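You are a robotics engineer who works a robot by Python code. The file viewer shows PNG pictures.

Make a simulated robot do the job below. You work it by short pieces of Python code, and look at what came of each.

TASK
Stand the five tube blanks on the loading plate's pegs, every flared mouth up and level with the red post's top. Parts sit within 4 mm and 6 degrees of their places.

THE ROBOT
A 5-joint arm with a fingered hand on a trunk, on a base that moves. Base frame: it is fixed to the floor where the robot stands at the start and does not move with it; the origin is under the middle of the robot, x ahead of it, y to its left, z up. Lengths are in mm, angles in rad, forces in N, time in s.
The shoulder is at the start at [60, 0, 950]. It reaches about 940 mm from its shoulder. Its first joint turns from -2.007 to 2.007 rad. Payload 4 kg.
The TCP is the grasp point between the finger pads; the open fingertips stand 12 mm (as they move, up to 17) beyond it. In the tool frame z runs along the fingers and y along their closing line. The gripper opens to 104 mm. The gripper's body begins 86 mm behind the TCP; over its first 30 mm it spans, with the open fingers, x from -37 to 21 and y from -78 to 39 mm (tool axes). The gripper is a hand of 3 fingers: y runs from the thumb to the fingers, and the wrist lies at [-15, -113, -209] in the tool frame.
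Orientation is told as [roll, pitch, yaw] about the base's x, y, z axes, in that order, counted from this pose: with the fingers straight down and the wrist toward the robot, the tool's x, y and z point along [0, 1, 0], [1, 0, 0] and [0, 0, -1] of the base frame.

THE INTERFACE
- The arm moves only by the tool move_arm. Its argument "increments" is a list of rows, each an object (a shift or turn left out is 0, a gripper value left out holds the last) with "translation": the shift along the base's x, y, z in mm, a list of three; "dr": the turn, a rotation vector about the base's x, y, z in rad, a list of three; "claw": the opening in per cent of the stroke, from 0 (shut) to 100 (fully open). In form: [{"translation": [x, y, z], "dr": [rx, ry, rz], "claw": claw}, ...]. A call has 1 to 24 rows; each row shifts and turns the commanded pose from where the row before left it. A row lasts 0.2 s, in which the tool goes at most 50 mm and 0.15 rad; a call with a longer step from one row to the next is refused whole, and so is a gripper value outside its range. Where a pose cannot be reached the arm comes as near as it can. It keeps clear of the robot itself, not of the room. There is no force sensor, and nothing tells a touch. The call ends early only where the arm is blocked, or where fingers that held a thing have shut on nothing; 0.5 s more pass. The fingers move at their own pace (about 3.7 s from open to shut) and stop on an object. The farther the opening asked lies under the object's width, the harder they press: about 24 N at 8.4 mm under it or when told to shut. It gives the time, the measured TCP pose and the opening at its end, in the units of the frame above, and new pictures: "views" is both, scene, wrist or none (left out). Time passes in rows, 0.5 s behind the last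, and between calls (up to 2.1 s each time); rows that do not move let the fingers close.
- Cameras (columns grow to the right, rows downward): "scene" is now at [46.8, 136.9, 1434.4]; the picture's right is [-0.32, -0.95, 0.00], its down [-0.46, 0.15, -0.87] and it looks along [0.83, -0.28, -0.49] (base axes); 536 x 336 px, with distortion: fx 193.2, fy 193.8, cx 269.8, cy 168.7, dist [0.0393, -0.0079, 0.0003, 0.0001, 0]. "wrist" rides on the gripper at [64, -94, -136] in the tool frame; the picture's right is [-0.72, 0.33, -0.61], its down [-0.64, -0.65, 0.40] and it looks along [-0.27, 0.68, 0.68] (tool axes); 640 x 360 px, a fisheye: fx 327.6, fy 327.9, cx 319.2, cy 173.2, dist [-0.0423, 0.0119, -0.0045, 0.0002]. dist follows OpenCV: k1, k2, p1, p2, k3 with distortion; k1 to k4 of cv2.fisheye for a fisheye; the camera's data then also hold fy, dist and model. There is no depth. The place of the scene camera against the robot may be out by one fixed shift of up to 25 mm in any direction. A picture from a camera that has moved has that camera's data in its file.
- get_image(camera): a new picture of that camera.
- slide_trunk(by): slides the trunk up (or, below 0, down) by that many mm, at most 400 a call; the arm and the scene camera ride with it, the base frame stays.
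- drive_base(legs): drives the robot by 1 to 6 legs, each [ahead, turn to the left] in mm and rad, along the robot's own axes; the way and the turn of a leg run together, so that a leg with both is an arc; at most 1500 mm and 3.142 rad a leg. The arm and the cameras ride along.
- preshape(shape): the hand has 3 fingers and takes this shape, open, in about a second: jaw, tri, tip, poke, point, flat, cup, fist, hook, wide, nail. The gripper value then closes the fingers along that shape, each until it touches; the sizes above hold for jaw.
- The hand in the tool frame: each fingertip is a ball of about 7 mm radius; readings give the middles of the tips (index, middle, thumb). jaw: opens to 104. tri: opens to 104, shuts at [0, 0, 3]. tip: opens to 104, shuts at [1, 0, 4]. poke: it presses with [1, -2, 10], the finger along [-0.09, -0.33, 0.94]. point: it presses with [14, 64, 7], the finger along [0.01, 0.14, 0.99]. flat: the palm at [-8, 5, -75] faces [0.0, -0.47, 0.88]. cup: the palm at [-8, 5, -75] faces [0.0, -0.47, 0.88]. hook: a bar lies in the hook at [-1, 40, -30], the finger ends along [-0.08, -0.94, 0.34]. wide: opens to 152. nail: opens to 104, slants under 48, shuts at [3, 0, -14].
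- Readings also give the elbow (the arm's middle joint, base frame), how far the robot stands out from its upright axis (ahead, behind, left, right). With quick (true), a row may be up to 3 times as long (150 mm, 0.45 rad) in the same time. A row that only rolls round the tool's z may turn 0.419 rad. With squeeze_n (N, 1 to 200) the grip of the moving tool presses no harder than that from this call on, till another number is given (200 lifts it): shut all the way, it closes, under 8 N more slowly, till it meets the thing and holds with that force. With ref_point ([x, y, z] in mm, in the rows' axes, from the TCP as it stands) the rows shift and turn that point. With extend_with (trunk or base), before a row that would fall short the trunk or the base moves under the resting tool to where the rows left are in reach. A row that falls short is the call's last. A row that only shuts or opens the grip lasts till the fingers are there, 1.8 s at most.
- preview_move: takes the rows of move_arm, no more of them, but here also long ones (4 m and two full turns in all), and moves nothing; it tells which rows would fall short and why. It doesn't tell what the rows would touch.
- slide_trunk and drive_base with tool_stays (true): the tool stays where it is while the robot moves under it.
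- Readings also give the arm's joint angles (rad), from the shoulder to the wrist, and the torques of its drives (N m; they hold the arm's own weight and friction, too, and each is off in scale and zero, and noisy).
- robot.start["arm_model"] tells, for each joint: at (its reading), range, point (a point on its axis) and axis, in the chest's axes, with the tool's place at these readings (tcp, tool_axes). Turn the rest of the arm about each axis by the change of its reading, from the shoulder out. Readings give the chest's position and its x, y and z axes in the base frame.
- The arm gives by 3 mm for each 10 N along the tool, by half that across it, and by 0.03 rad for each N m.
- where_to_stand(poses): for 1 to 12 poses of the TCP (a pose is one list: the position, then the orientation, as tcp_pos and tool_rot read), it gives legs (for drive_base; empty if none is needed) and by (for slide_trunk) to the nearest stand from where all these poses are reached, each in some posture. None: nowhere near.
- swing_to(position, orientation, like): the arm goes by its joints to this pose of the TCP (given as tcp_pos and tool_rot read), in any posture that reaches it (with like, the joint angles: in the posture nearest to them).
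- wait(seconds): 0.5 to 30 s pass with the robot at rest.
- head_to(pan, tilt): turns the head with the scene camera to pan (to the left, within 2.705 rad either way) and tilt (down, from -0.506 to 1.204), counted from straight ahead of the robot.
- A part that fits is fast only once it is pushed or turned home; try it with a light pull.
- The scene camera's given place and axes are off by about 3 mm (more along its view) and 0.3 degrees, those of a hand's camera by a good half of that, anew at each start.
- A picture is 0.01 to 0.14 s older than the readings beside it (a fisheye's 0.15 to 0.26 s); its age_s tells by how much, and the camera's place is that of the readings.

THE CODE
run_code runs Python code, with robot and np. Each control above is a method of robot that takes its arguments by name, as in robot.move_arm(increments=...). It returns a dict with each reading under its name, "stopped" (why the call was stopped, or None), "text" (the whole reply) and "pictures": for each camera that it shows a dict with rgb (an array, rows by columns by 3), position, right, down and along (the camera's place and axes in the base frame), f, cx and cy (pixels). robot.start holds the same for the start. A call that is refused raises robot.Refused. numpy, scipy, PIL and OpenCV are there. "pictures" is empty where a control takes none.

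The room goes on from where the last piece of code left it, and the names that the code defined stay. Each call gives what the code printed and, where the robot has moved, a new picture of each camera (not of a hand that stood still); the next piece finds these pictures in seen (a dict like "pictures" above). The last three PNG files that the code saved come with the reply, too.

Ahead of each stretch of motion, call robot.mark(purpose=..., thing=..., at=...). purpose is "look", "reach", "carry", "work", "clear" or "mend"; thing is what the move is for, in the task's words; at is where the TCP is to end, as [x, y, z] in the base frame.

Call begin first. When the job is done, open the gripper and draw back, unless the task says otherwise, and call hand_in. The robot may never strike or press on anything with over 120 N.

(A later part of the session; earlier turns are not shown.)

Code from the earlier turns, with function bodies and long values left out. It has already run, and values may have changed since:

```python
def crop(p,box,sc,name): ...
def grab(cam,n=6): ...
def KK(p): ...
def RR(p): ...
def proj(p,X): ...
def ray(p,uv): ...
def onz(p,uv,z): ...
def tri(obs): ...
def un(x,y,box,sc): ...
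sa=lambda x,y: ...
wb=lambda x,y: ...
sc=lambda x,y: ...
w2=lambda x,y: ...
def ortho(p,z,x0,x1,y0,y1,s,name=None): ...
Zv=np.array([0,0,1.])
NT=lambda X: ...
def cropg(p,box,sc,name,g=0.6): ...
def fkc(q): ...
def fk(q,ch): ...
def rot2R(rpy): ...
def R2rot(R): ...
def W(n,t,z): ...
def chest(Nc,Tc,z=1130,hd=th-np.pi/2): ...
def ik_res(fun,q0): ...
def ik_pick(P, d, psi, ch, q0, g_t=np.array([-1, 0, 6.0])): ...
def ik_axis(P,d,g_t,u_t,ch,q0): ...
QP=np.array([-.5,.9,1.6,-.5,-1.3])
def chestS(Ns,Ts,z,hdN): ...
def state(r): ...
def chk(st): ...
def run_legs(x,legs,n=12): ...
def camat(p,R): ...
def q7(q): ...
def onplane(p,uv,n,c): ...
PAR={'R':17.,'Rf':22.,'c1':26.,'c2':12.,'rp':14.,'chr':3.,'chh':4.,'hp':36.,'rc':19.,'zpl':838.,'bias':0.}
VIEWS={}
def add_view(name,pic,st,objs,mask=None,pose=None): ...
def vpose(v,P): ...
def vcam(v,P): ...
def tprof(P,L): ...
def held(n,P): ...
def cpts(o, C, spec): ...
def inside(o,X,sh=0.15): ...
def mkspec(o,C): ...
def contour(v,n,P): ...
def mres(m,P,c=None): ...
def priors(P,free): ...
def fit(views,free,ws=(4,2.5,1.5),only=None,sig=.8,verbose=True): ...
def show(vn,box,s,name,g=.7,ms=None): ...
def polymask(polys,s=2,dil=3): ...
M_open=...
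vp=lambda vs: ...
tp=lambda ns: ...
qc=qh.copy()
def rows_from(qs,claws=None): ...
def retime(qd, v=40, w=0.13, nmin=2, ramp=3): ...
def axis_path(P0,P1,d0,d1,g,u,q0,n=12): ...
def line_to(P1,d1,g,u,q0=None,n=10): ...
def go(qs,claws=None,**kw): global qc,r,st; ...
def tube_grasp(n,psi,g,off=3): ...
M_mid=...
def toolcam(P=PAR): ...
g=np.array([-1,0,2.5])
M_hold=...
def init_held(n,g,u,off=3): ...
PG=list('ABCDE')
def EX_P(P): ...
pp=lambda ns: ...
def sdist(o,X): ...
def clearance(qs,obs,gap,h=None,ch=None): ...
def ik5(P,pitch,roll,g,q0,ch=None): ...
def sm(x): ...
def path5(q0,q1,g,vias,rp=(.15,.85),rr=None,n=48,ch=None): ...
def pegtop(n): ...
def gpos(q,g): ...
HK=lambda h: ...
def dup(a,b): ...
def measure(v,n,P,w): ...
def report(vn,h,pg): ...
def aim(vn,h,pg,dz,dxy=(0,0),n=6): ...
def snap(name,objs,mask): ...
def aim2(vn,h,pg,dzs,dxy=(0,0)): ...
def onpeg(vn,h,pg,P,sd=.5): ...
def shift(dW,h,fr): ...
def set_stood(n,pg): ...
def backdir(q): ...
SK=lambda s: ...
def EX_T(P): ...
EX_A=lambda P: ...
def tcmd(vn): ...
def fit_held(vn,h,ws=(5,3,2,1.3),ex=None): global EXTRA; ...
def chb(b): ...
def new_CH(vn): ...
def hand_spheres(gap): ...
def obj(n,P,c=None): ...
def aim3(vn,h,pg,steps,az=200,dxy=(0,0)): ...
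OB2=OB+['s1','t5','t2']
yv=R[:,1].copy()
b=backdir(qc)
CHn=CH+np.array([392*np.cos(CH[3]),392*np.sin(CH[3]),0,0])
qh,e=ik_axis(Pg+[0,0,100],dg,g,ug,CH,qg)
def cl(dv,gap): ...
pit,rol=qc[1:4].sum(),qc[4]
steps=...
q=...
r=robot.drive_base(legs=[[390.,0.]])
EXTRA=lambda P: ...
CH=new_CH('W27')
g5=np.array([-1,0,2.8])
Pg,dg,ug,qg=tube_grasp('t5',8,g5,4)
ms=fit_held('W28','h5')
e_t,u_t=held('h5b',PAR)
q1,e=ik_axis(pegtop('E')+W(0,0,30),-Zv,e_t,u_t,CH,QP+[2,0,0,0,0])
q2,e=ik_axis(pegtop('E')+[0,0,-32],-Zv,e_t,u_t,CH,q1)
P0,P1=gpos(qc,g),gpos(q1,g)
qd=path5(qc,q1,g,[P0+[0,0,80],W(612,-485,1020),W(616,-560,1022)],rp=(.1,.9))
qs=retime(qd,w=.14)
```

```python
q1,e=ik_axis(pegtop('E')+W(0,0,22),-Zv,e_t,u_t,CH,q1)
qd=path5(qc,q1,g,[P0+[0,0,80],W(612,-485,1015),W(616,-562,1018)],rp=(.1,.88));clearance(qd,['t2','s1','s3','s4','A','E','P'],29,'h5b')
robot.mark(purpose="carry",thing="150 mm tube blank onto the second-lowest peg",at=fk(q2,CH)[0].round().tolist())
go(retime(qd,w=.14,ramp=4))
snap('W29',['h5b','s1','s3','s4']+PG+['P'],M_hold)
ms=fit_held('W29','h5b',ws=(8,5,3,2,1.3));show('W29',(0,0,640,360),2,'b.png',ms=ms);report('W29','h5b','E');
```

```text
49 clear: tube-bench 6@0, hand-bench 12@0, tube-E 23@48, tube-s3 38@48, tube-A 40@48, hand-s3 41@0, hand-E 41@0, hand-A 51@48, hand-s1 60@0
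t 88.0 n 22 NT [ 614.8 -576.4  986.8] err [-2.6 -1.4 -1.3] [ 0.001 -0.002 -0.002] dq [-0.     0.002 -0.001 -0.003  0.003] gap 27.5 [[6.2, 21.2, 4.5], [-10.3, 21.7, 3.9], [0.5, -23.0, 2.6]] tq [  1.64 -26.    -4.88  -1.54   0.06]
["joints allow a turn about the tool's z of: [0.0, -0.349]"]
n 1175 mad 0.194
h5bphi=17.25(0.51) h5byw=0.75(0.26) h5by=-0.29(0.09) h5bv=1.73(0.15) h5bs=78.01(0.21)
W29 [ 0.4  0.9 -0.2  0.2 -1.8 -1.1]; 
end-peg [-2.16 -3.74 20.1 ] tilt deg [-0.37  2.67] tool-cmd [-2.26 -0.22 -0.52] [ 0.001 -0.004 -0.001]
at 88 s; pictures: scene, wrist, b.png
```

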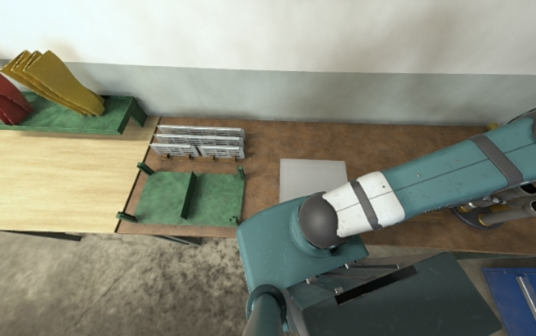

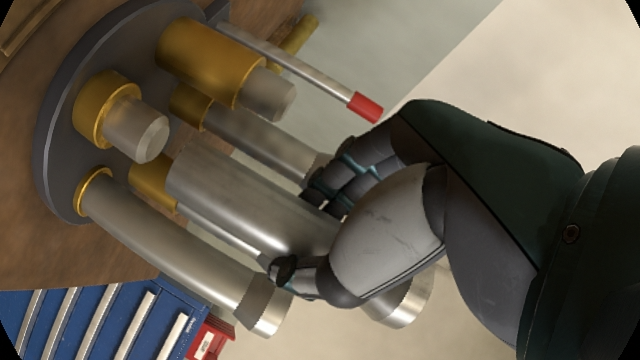

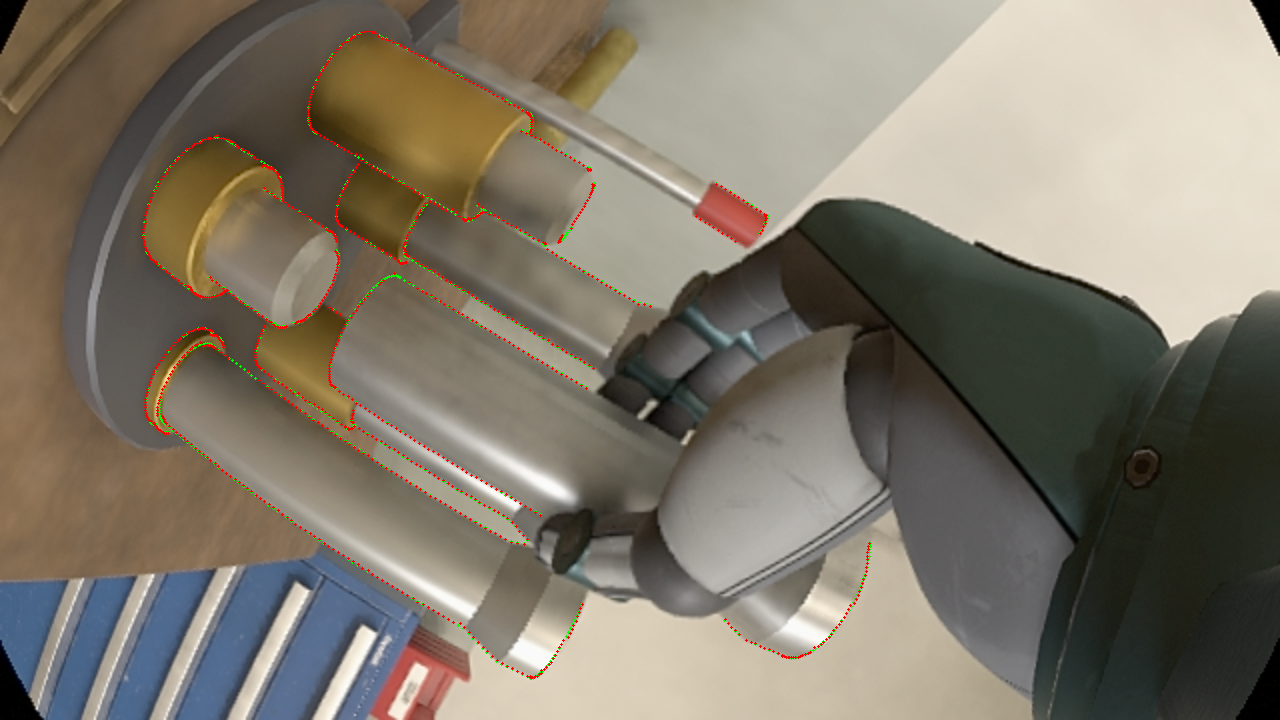

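```python
show('W29',(140,110,450,340),4.5,'b.png',ms=ms)
cropg(VIEWS['W29']['pic'],(140,110,450,340),4.5,'a.png',.7)
for ph in (14,15,16,17,18):
    dup('h5b','h5x');PAR['h5xphi']=ph;PAR['h5xyw']=.75+(ph-17.25)*.5;VIEWS['W29']['objs'][0]='h5x';EXTRA=lambda P:[]
    m=fit(['W29'],HK('h5x')[1:],ws=(2,1.3),only=['h5x'],verbose=False)[0];e=mres(m,PAR)
    print(ph,[round(PAR[k],2) for k in HK('h5x')],len(e),np.mean(np.minimum(abs(e),.6)*m['w']).round(3))
VIEWS['W29']['objs'][0]='h5b'
```

```text
14 [14, np.float64(-0.78), np.float64(-0.76), np.float64(0.96), np.float64(76.92)] 173 0.291
15 [15, np.float64(-0.31), np.float64(-0.57), np.float64(1.34), np.float64(77.2)] 182 0.277
16 [16, np.float64(0.15), np.float64(-0.41), np.float64(1.67), np.float64(77.54)] 179 0.226
17 [17, np.float64(0.63), np.float64(-0.33), np.float64(1.7), np.float64(77.92)] 180 0.17
18 [18, np.float64(1.1), np.float64(-0.28), np.float64(1.68), np.float64(78.28)] 180 0.185
at 88 s; pictures: b.png, a.png
```

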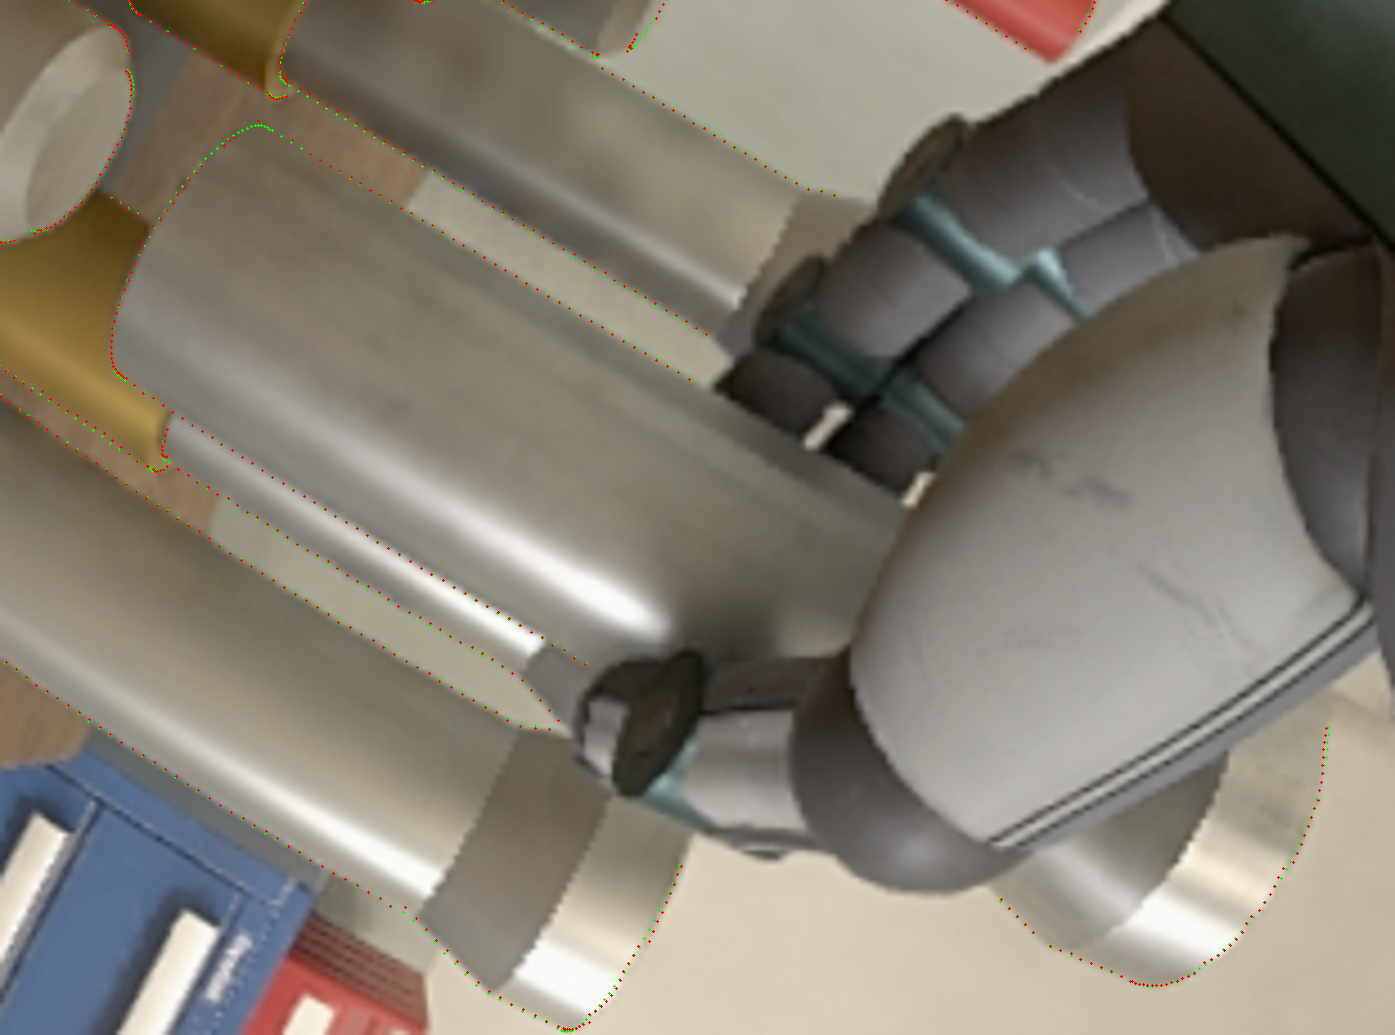

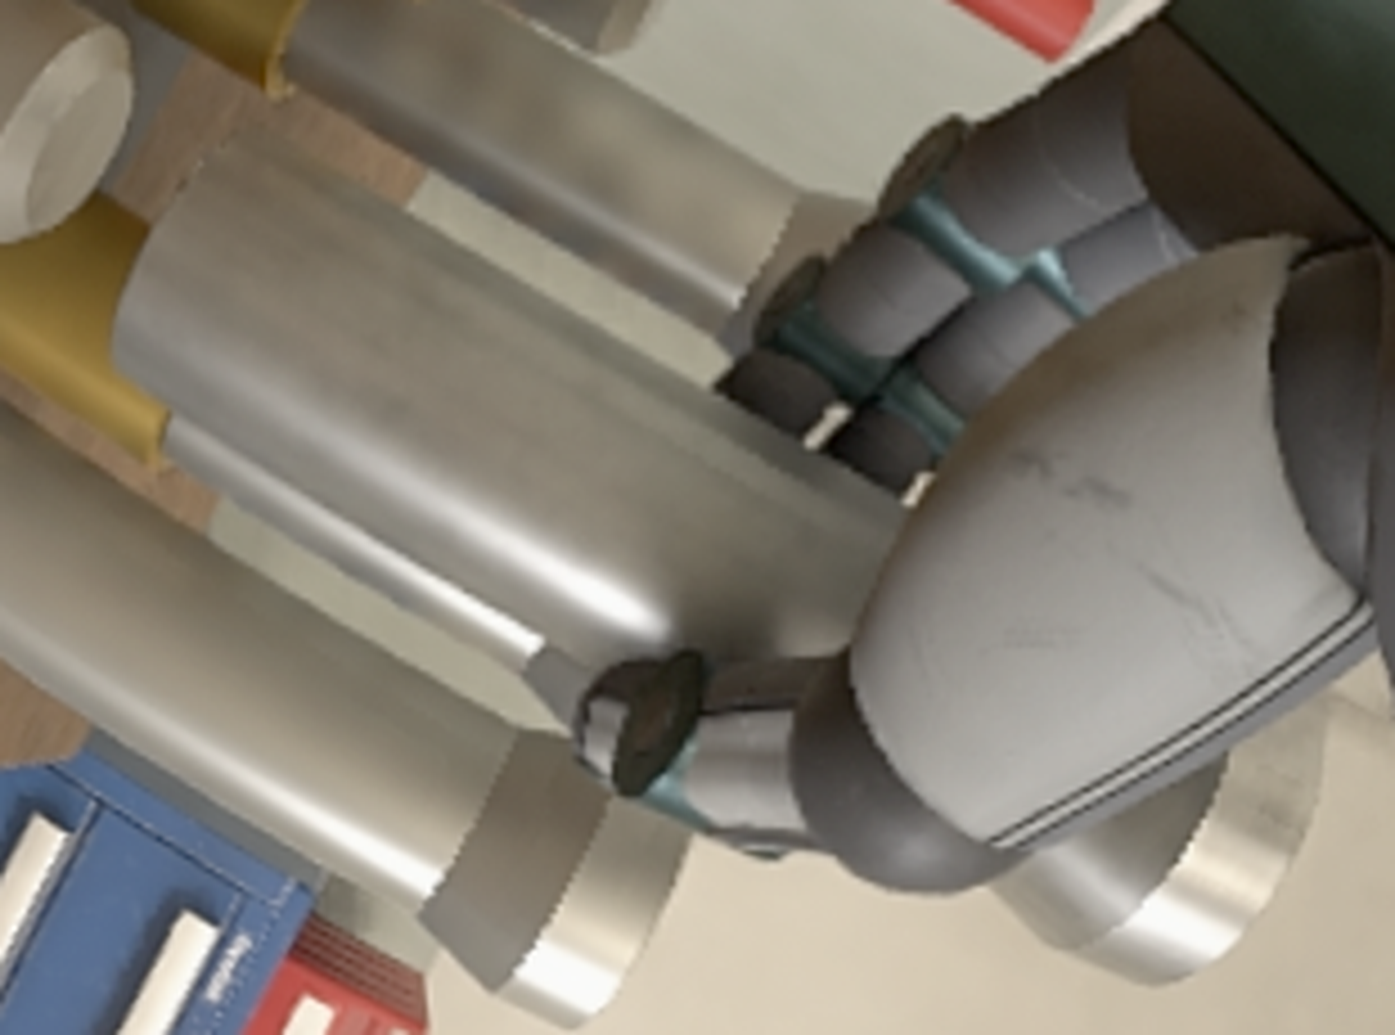

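```python
PAR.update(h5bphi=16.8,h5byw=.53,h5by=-.34,h5bv=1.7,h5bs=77.85)
go(retime(aim('W29','h5b','E',4,(-.4,0)),v=12))
dup('h5b','h5c');snap('W30',['h5c','s1','s3','s4']+PG+['P'],M_hold)
ms=fit_held('W30','h5c',ws=(2.5,1.6,1.3));show('W30',(70,50,450,340),3.6,'b.png',ms=ms);report('W30','h5c','E');
```

```text
t 89.3 n 4 NT [ 618.6 -575.   972.3] err [-1.1 -0.1  0.3] [ 0.004 -0.004 -0.002] dq [-0.002  0.001 -0.001 -0.001  0.006] gap 27.5 [[6.2, 21.2, 4.5], [-10.3, 21.7, 3.9], [0.5, -23.0, 2.6]] tq [  1.91 -24.87  -4.43  -1.68   0.13]
["joints allow a turn about the tool's z of: [0.0, -0.349]"]
n 1058 mad 0.223
h5cphi=16.91(0.59) h5cyw=0.67(0.29) h5cy=-0.34(0.10) h5cv=1.72(0.16) h5cs=77.91(0.24)
W30 [-0.   0.4 -1.3  1.2 -0.5 -0.7]; 
end-peg [ 0.73 -0.35  3.41] tilt deg [-0.17 -0.09] tool-cmd [-1.35 -0.67 -1.05] [ 0.005 -0.003 -0.002]
at 89 s; pictures: scene, wrist, b.png
```

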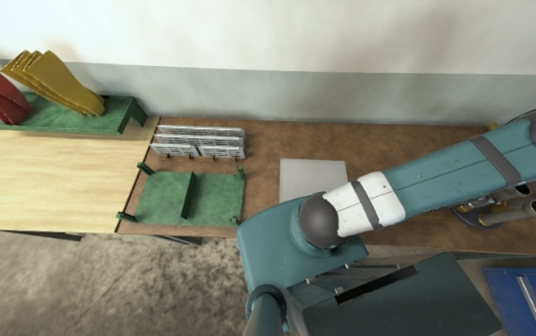

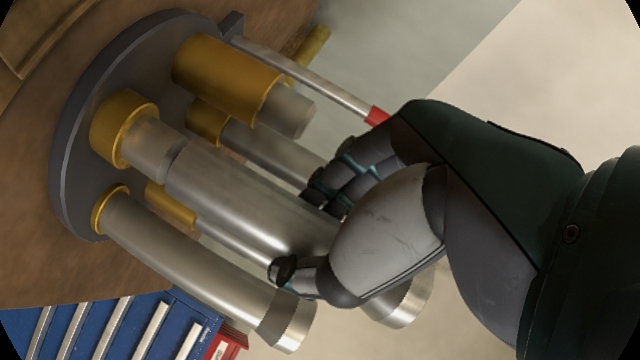

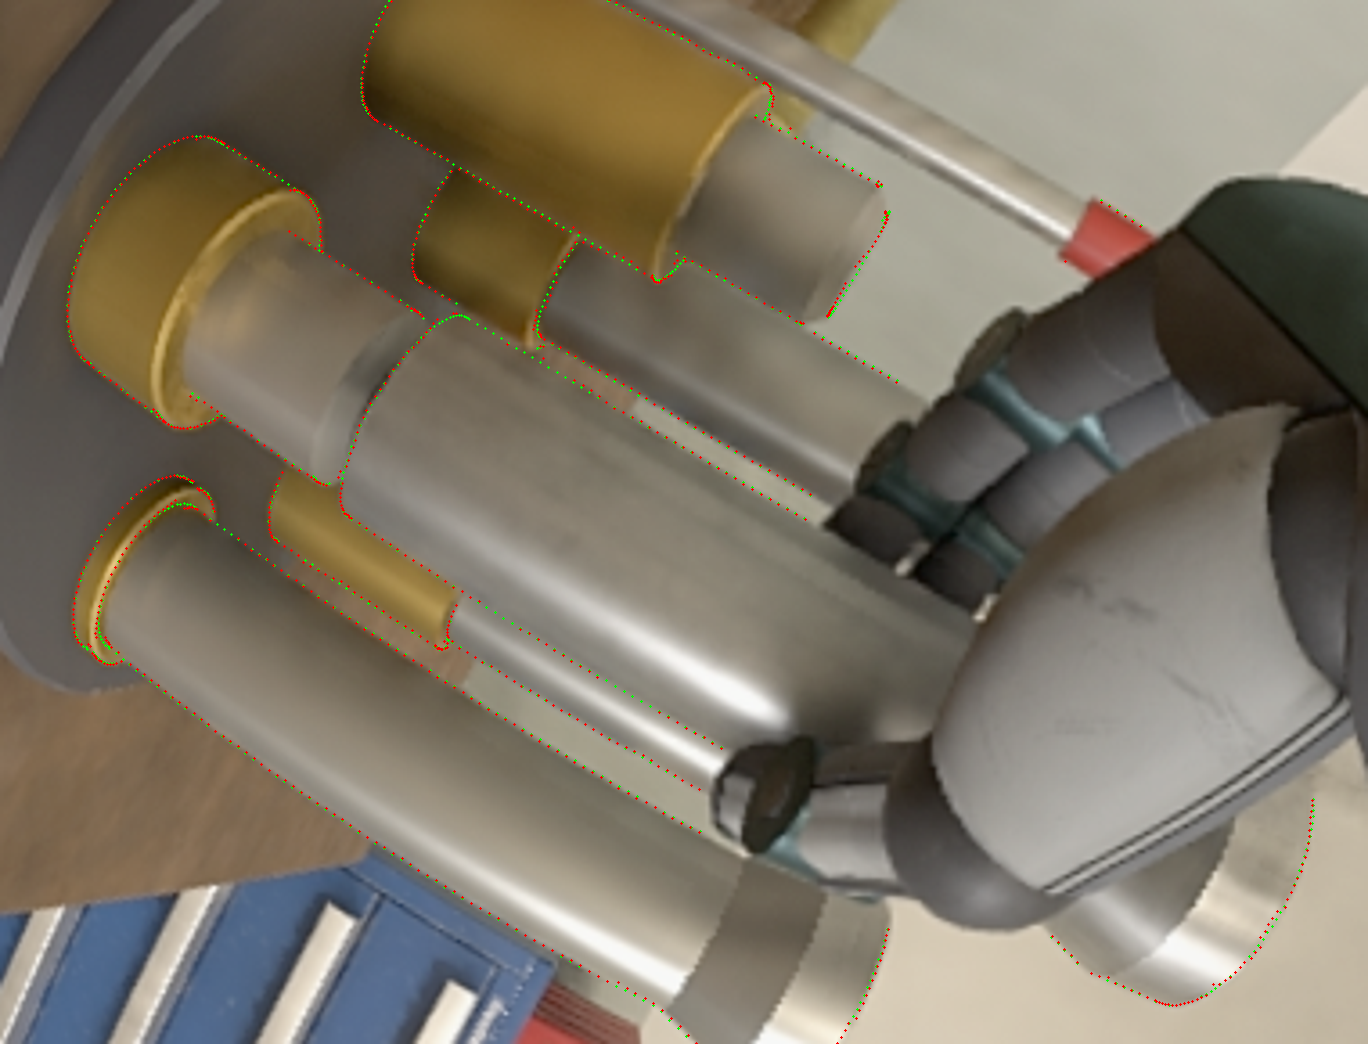

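```python
qs=aim2('W30','h5c','E',[1,-2,-6,-11,-17,-23,-28,-31]);clearance(qs,['t2','s1','s3','s4','A','P'],52)
go(qs)
dup('h5c','h5d');snap('W31',['h5d','s1','s3','s4']+PG+['P'],M_hold)
ms=fit_held('W31','h5d',ws=(2,1.5,1.2));show('W31',(70,50,450,340),3.6,'b.png',ms=ms);report('W31','h5d','E');
Pg,dg,ug,qg=tube_grasp('t2',6,g5,0);init_held('t2',g5,ug,0);print(PAR['h2phi'],qg)
for up in (20,40,60,100): print(up,ik_axis(Pg+[0,0,up],dg,g5,ug,CH,qg))
```

```text
8 clear: hand-A 15@7, hand-s3 50@0, hand-bench 65@7, hand-s1 69@0, hand-P 88@3, hand-s4 89@0, hand-t2 94@7
t 91.3 n 8 NT [ 617.9 -574.9  937.6] err [-1.3 -0.5  0. ] [ 0.003 -0.001  0.001] dq [-0.002 -0.001  0.002  0.001  0.002] gap 27.4 [[6.2, 21.2, 4.5], [-10.3, 21.7, 3.9], [0.5, -23.0, 2.6]] tq [  2.09 -26.53  -3.89  -1.56   0.12]
["joints allow a turn about the tool's z of: [0.0, -0.349]"]
n 910 mad 0.214
h5dphi=18.12(0.47) h5dyw=1.27(0.25) h5dy=-0.50(0.09) h5dv=1.43(0.14) h5ds=78.09(0.20)
W31 [-0.4  0.  -0.9  0.8  0.3 -1.8]; 
end-peg [ -0.29  -0.84 -30.98] tilt deg [0.13 1.31] tool-cmd [-1.42 -0.04 -0.89] [ 0.003  0.001 -0.001]
14.039938677111635 [ 1.583  0.738  2.517 -0.698  0.448]
20 (array([ 1.583,  0.659,  2.544, -0.645,  0.448]), np.float64(4.014630732088579e-13))
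40 (array([ 1.583,  0.577,  2.566, -0.583,  0.448]), np.float64(0.12309237260027672))
60 (array([ 1.582,  0.487,  2.566, -0.463,  0.454]), np.float64(2.0223899412837434))
100 (array([ 1.581,  0.324,  2.566, -0.268,  0.459]), np.float64(4.03588494309895))
at 91 s; pictures: scene, wrist, b.png
```

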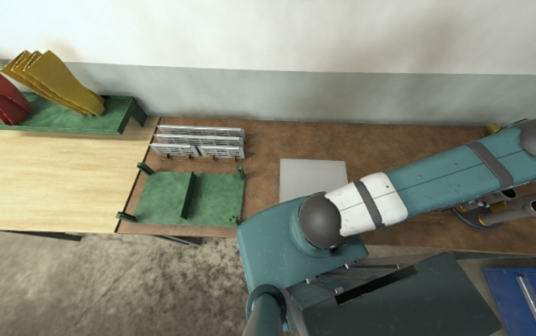

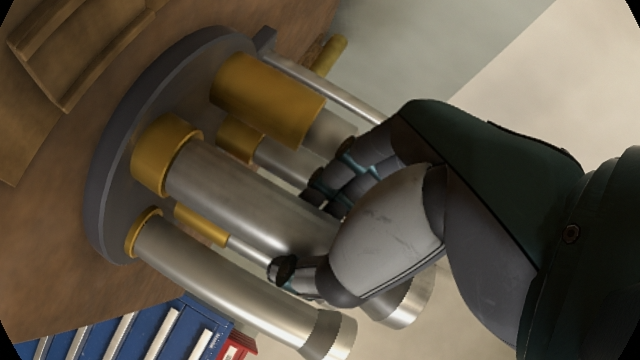

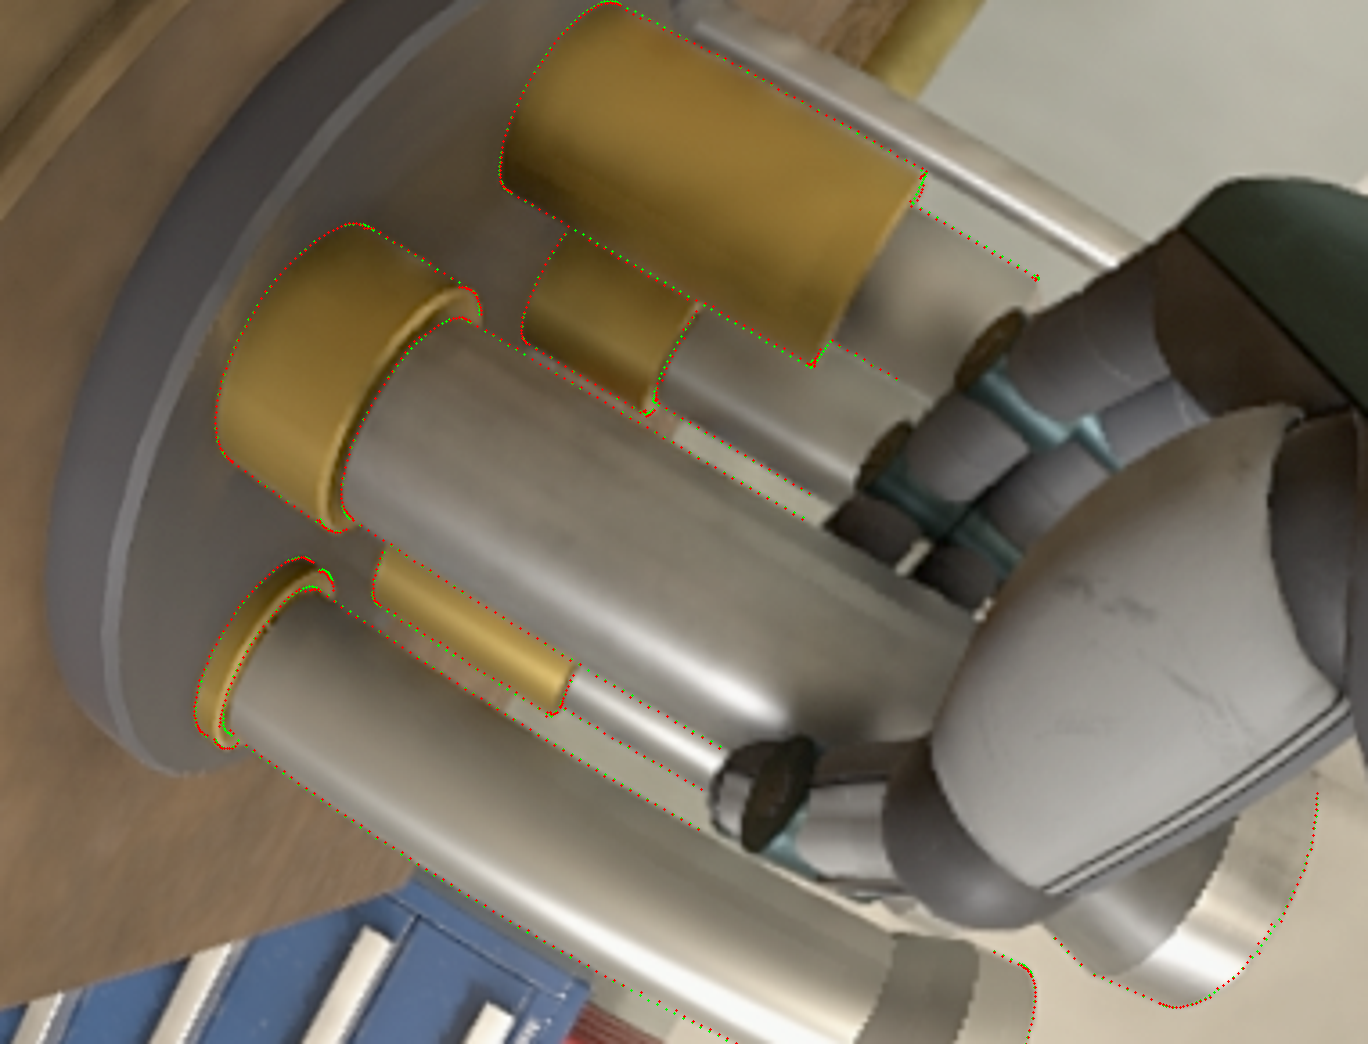

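```python
set_stood('t5','E')
g2=np.array([-1,0,3.3])
Pg,dg,ug,qg=tube_grasp('t2',10,g2,1);init_held('t2',g2,ug,1);print(PAR['h2phi'],qg)
qh,e=ik_axis(Pg+[0,0,35],dg,g2,ug,CH,qg);print(qh,e)
P0=gpos(qc,g);b=backdir(qc)
qd=path5(qc,qh,g,[P0+b*50+[0,0,8],W(628,-470,958),W(607,-330,935),Pg+W(0,-6,66)],rp=(.12,.75),rr=(.18,.88))
clearance(qd,['t2','s1','s3','s4','s5','A','P'],51)
qs=retime(qd[7:],w=.14);print(len(qs),np.array(qd).min(0),np.array(qd).max(0))
print(robot.preview_move(increments=rows_from(qd[2::2]))['text'])
```

```text
12.308772298101058 [ 1.585  0.708  2.482 -0.557  0.44 ]
[ 1.585  0.573  2.522 -0.462  0.44 ] 5.074112659048968e-11
49 clear: hand-s5 6@0, hand-A 16@0, hand-t2 16@48, hand-bench 45@48, hand-s3 50@0, hand-s1 74@0, hand-P 91@0, hand-s4 93@0
18 [ 1.577  0.457  1.874 -1.158 -1.405] [ 1.639  1.003  2.523 -0.242  0.44 ]
every row is in reach
fingertips at the last pose, as now bent (base frame): [[672.0, 40.0, 882.0], [658.0, 33.0, 879.0], [647.0, 76.0, 890.0]]
at 91 s; pictures: scene, wrist
```

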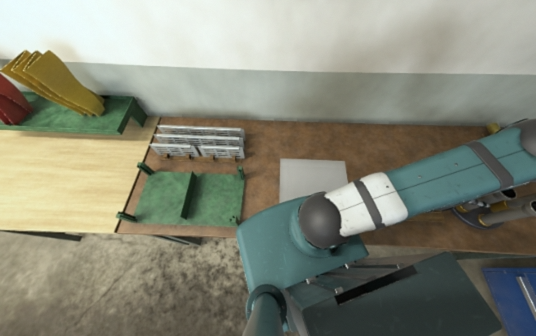

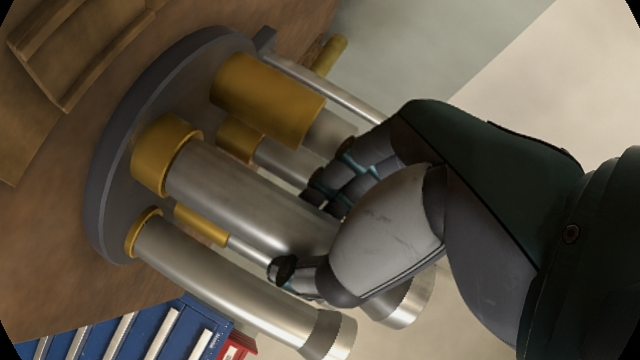

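```python
robot.mark(purpose="clear",thing="150 mm tube blank on its peg",at=fk(qd[7],CH)[0].round().tolist())
qs=list(retime(qd[:8],v=30));go([qc]+qs,[50]+[None]*len(qs))
snap('W32',PG+['P','s1','s4','s3','s5'],M_mid)
robot.mark(purpose="reach",thing="100 mm tube blank",at=fk(qg,CH)[0].round().tolist())
go(retime(qd[7:],w=.14))
snap('W33',['t2','s1','s3','s4','s5']+PG,M_mid)
EXTRA=lambda P:[]
ms=fit(['W32','W33'],vp(['W32','W33']),ws=(4,2.5,1.5,1.2));show('W32',(0,0,640,360),2,'a.png',ms=ms);show('W33',(0,0,640,360),2,'b.png',ms=ms);tcmd('W33')
```

```text
t 93.8 n 5 NT [ 630.7 -525.2  946.2] err [-1.5  0.3 -0.1] [ 0.005 -0.003  0.001] dq [-0.002  0.001 -0.    -0.003  0.004] gap 51.8 [[6.0, 33.1, 3.5], [-10.7, 34.7, 3.2], [-0.2, -33.8, 2.6]] tq [  1.95 -21.96  -2.81  -1.02   0.22]
["joints allow a turn about the tool's z of: [0.0, -0.349]"]
t 97.7 n 18 NT [ 602.5 -264.2  889.8] err [-2.   1.  -0.1] [-0.003 -0.007 -0.007] dq [-0.002  0.005  0.005 -0.016  0.009] gap 51.8 [[6.0, 33.1, 3.5], [-10.7, 34.7, 3.2], [-0.2, -33.8, 2.6]] tq [  1.97 -16.07  -1.37  -0.49   0.12]
["joints allow a turn about the tool's z of: [0.0, 0.0]"]
n 1104 mad 0.2

W32 [ 0.5  0.3  0.1 -1.2 -0.  -1.4]; W33 [-0.2 -1.2  0.3 -0.4  0.2 -0.1]; 
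tool-cmd [-2.16 -0.02  0.1 ] [-0.002 -0.007 -0.006]
at 98 s; pictures: scene, wrist, a.png, b.png
```

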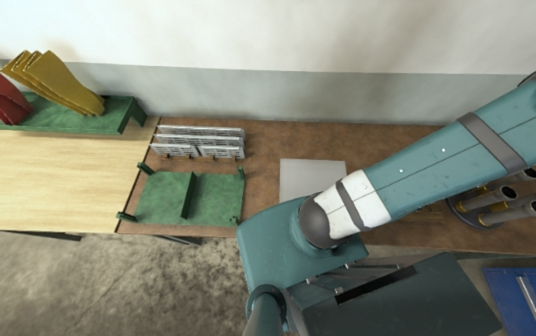

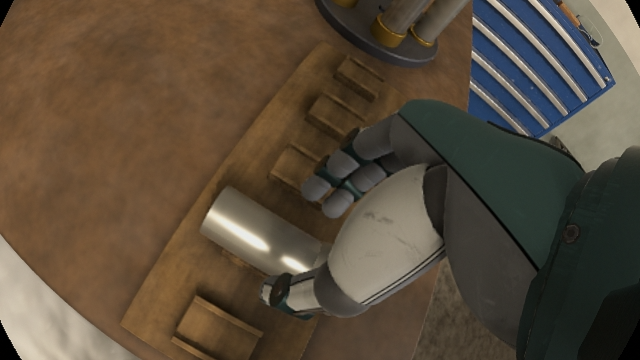

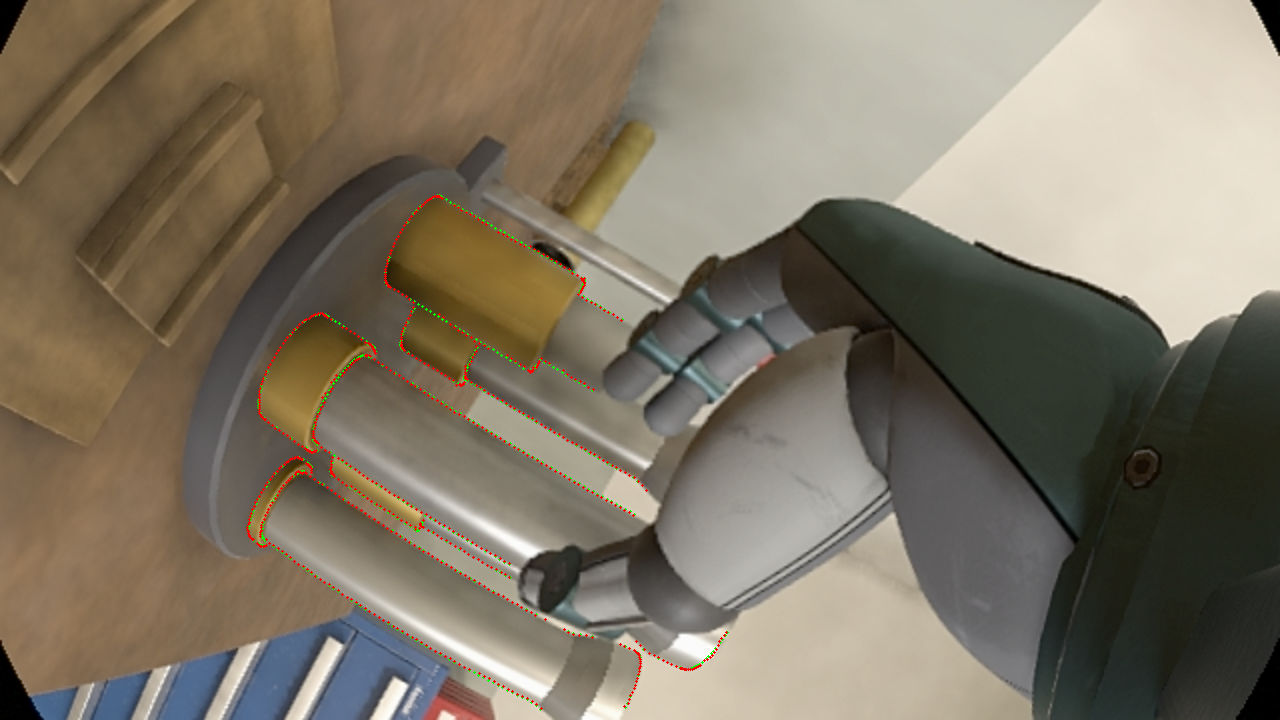

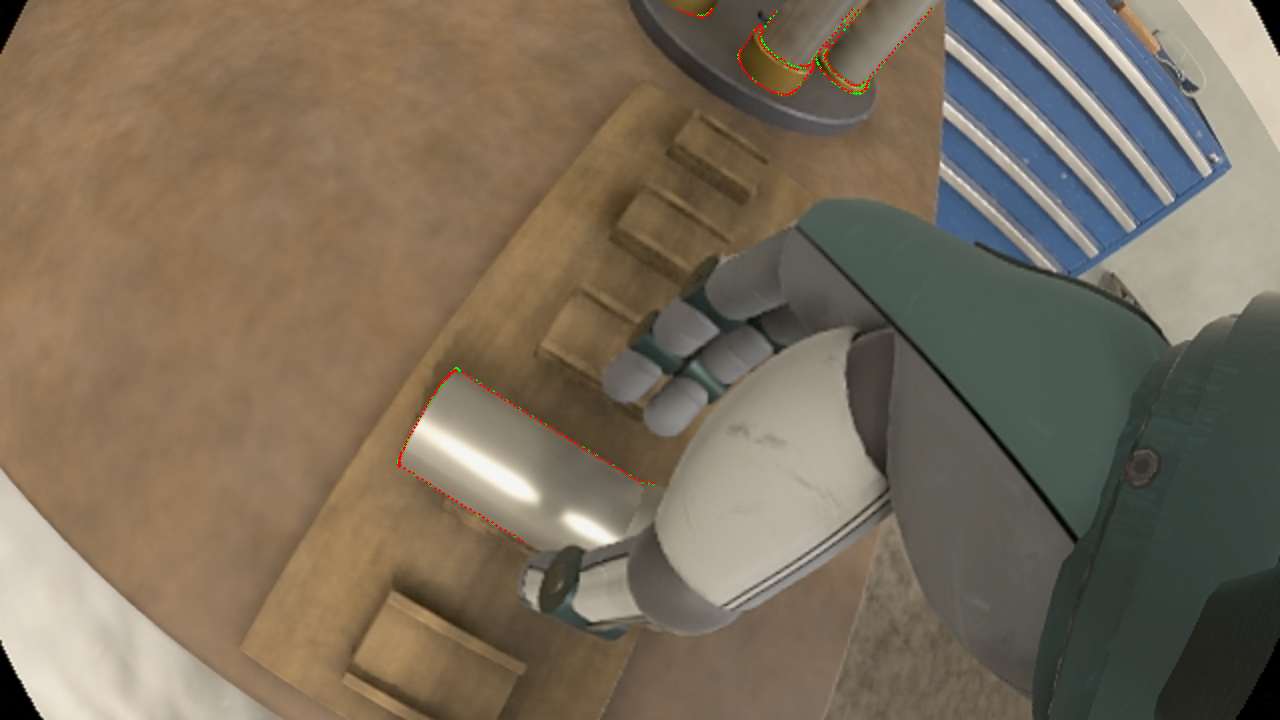

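```python
qd=[qc]+line_to(Pg+W(1.8,0,.5),dg,g2,ug)
qs=list(retime(qd,v=20))
go(qs+[qs[-1]],[None]*len(qs)+[0])
snap('W34',['h2','s3','s5','D','E'],M_hold)
ms=fit_held('W34','h2');show('W34',(60,0,460,360),3,'b.png',ms=ms)
dup('h2','h2b');PAR['h2bphi']+=2.5
e_t,u_t=held('h2b',PAR)
q1,e=ik_axis(pegtop('A')+W(1.5,0,22),-Zv,e_t,u_t,CH,QP+[2,0,0,0,0]);print(q1,e)
q2,e=ik_axis(pegtop('A')+[0,0,-32],-Zv,e_t,u_t,CH,q1);OB3=['s1','s3','s4','s5','P'];clearance([q2],OB3,52,'h2b')
P0,P1=gpos(qc,g),gpos(q1,g);print(NT(P0),NT(P1))
qd=path5(qc,q1,g,[P0+W(0,-3,45),W(620,-350,965),W(690,-480,1025),W(697,-585,1035)],rp=(.2,.88),rr=(.12,.85))
qs=retime(qd,w=.14);clearance(qd,OB3+['A'],29,'h2b');print(len(qs),np.array(qd).min(0),np.array(qd).max(0),robot.preview_move(increments=rows_from(qs[:24]))['text'])
```

```text
t 100.4 n 5 NT [ 604.5 -264.4  853.5] err [-1.8  0.9 -1.9] [ 0.001 -0.007 -0.006] dq [-0.001  0.007  0.003 -0.016  0.007] gap 30.2 [[6.1, 21.3, 4.6], [-11.7, 23.0, 2.9], [-0.5, -21.9, 3.5]] tq [  1.76 -16.98  -0.16  -0.36   0.15]
["joints allow a turn about the tool's z of: [0.0, 0.0]"]
n 231 mad 0.178
h2phi=13.48(0.54) h2yw=-1.26(0.37) h2y=0.89(0.17) h2v=1.53(0.30) h2s=50.15(0.08)
W34 [ 0.3 -0.1  0.5 -1.1 -0.8  0.7]; 
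[ 1.549  0.884  1.792 -0.897 -1.382] 3.0679898504283615e-13
1 clear: hand-s5 12@0, hand-P 24@0, tube-s5 33@0, tube-s1 33@0, tube-P 42@0, hand-s1 46@0, hand-s3 74@0, hand-bench 80@0, tube-bench 82@0
[ 605.8   -264.768  852.812] [ 693.539 -601.239 1012.157]
49 clear: tube-bench 7@0, hand-bench 12@0, hand-s5 15@48, tube-A 22@48, hand-P 32@48, tube-s5 38@42, tube-s1 39@48, hand-s1 43@48, tube-P 46@48
20 [ 1.503  0.42   1.792 -0.929 -1.382] [ 1.593  0.884  2.493 -0.221  0.445] every row is in reach
fingertips at the last pose, as now bent (base frame): [[917.0, -193.0, 1004.0], [918.0, -196.0, 1021.0], [874.0, -203.0, 1009.0]]
at 100 s; pictures: scene, wrist, b.png
```

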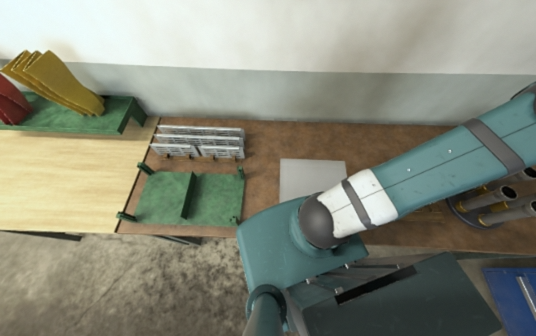

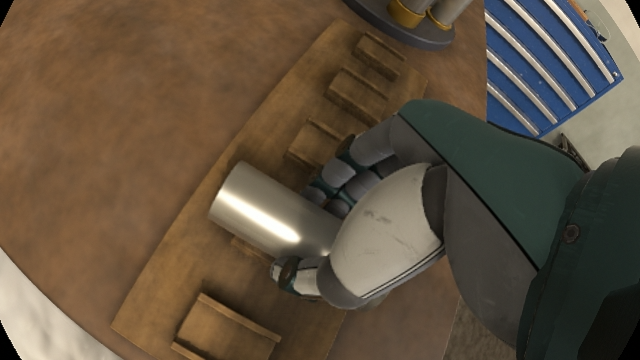

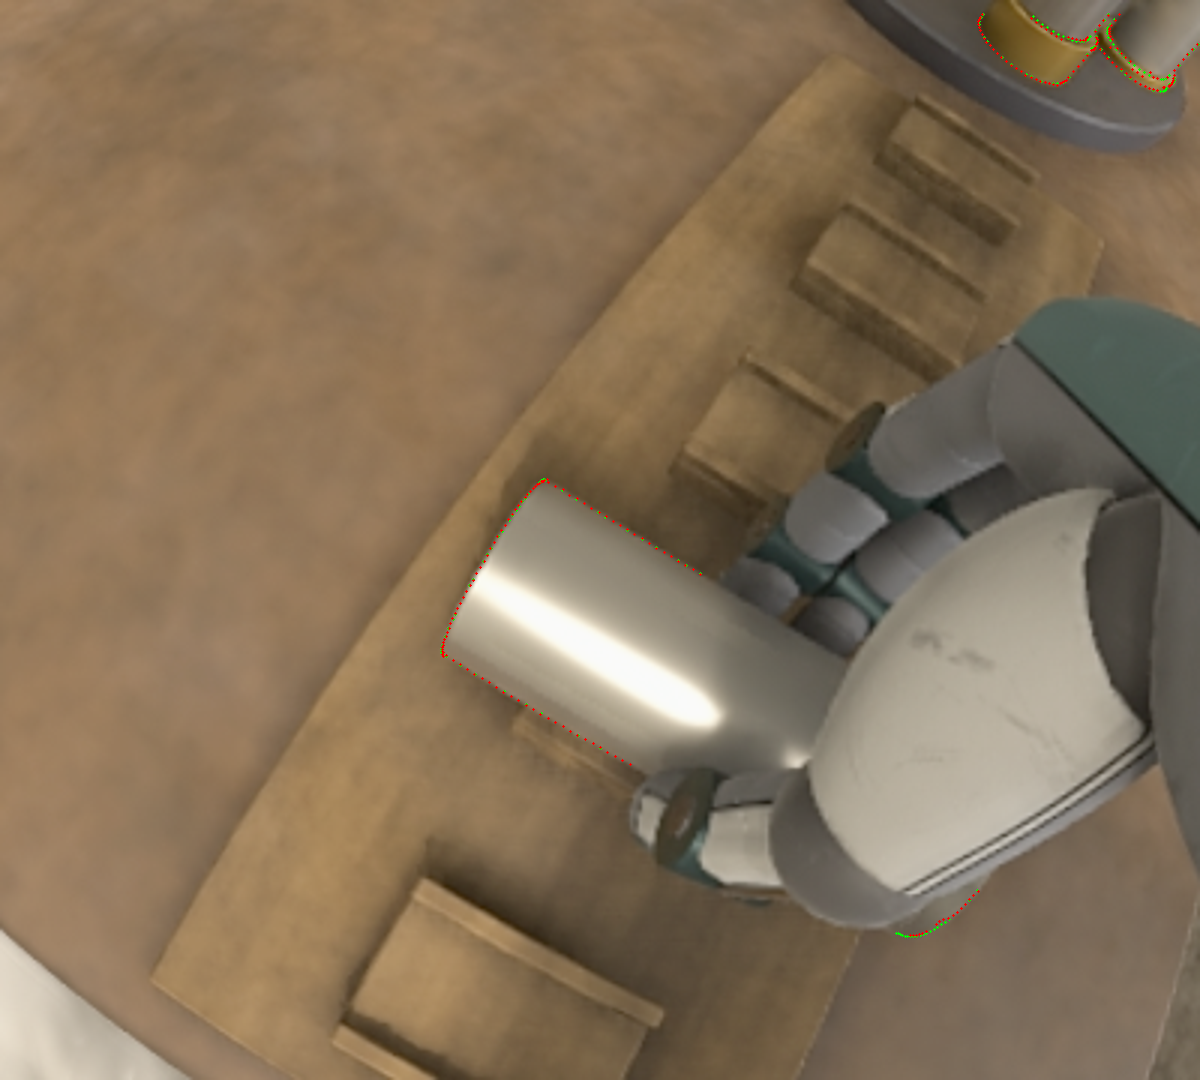

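```python
robot.mark(purpose="carry",thing="100 mm tube blank onto the tallest peg",at=fk(q2,CH)[0].round().tolist())
go(retime(qd,w=.14,ramp=4))
snap('W35',['h2b','s1','s3','s4','s5']+PG+['P'],M_hold)
ms=fit_held('W35','h2b',ws=(6,4,3,2,1.3));show('W35',(0,0,460,360),3,'b.png',ms=ms);report('W35','h2b','A');
```

```text
t 105.0 n 21 NT [ 692.2 -599.2 1011.3] err [-2.1 -0.5 -0.6] [-0.     0.001  0.002] dq [-0.001  0.001  0.     0.     0.   ] gap 29.0 [[6.1, 21.3, 4.6], [-10.9, 22.2, 3.0], [1.3, -23.2, 2.6]] tq [  2.61 -26.44  -5.05  -1.48   0.18]
["joints allow a turn about the tool's z of: [0.0, -0.524]"]
n 876 mad 0.227
h2bphi=13.60(0.62) h2byw=1.22(0.39) h2by=0.30(0.19) h2bv=1.59(0.27) h2bs=50.85(0.09)
W35 [ 0.5  0.5  0.3 -0.4  0.5 -0.5]; 
end-peg [ 2.06  1.63 21.55] tilt deg [-2.86 -1.66] tool-cmd [-1.4   0.05  0.24] [-0.001  0.003  0.   ]
at 105 s; pictures: scene, wrist, b.png
```

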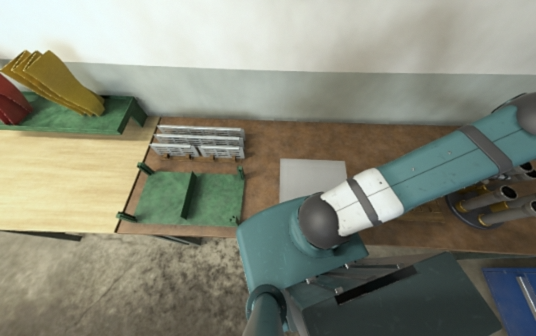

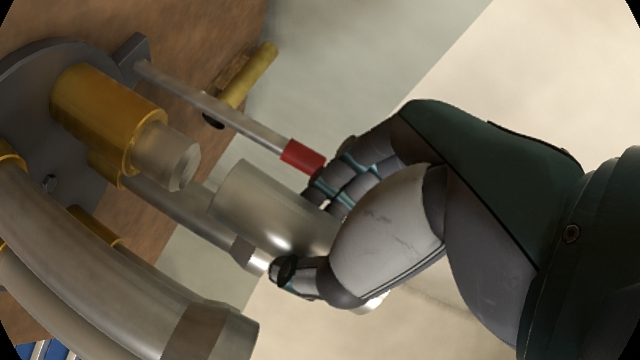

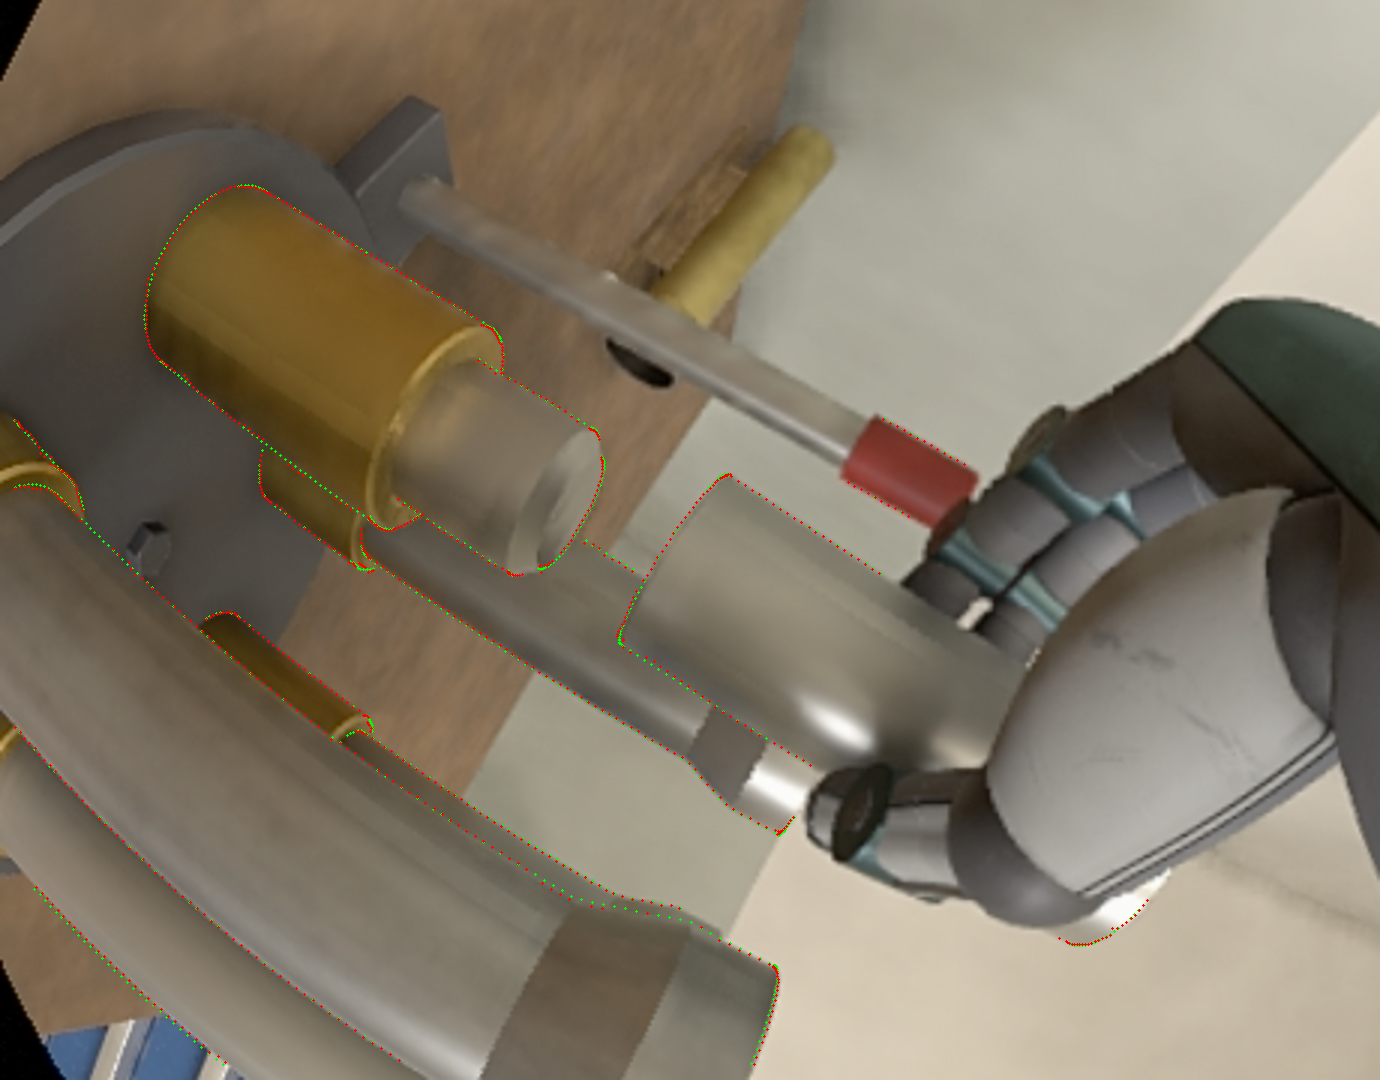

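```python
go(retime(aim('W35','h2b','A',4),v=12))
dup('h2b','h2c');snap('W36',['h2c','s1','s3','s4','s5']+PG+['P'],M_hold)
ms=fit_held('W36','h2c',ws=(2.5,1.6,1.3));show('W36',(0,0,460,360),3,'b.png',ms=ms);report('W36','h2c','A');
```

```text
t 106.2 n 4 NT [ 693.7 -599.7  994.1] err [-1.  -0.9 -0.3] [0.004 0.001 0.001] dq [-0.002 -0.001 -0.001  0.003  0.001] gap 29.0 [[6.1, 21.3, 4.6], [-10.9, 22.2, 3.0], [1.3, -23.2, 2.6]] tq [  1.88 -26.51  -5.29  -1.41   0.11]
["joints allow a turn about the tool's z of: [0.0, -0.349]"]
n 856 mad 0.203
h2cphi=12.30(0.58) h2cyw=0.52(0.36) h2cy=0.32(0.20) h2cv=1.82(0.28) h2cs=50.57(0.10)
W36 [ 0.3  0.6  0.3  1.7 -0.4 -1.4]; 
end-peg [0.63 0.85 3.87] tilt deg [ 0.12 -1.69] tool-cmd [-0.62 -0.37 -0.15] [ 0.005  0.001 -0.001]
at 106 s; pictures: scene, wrist, b.png
```

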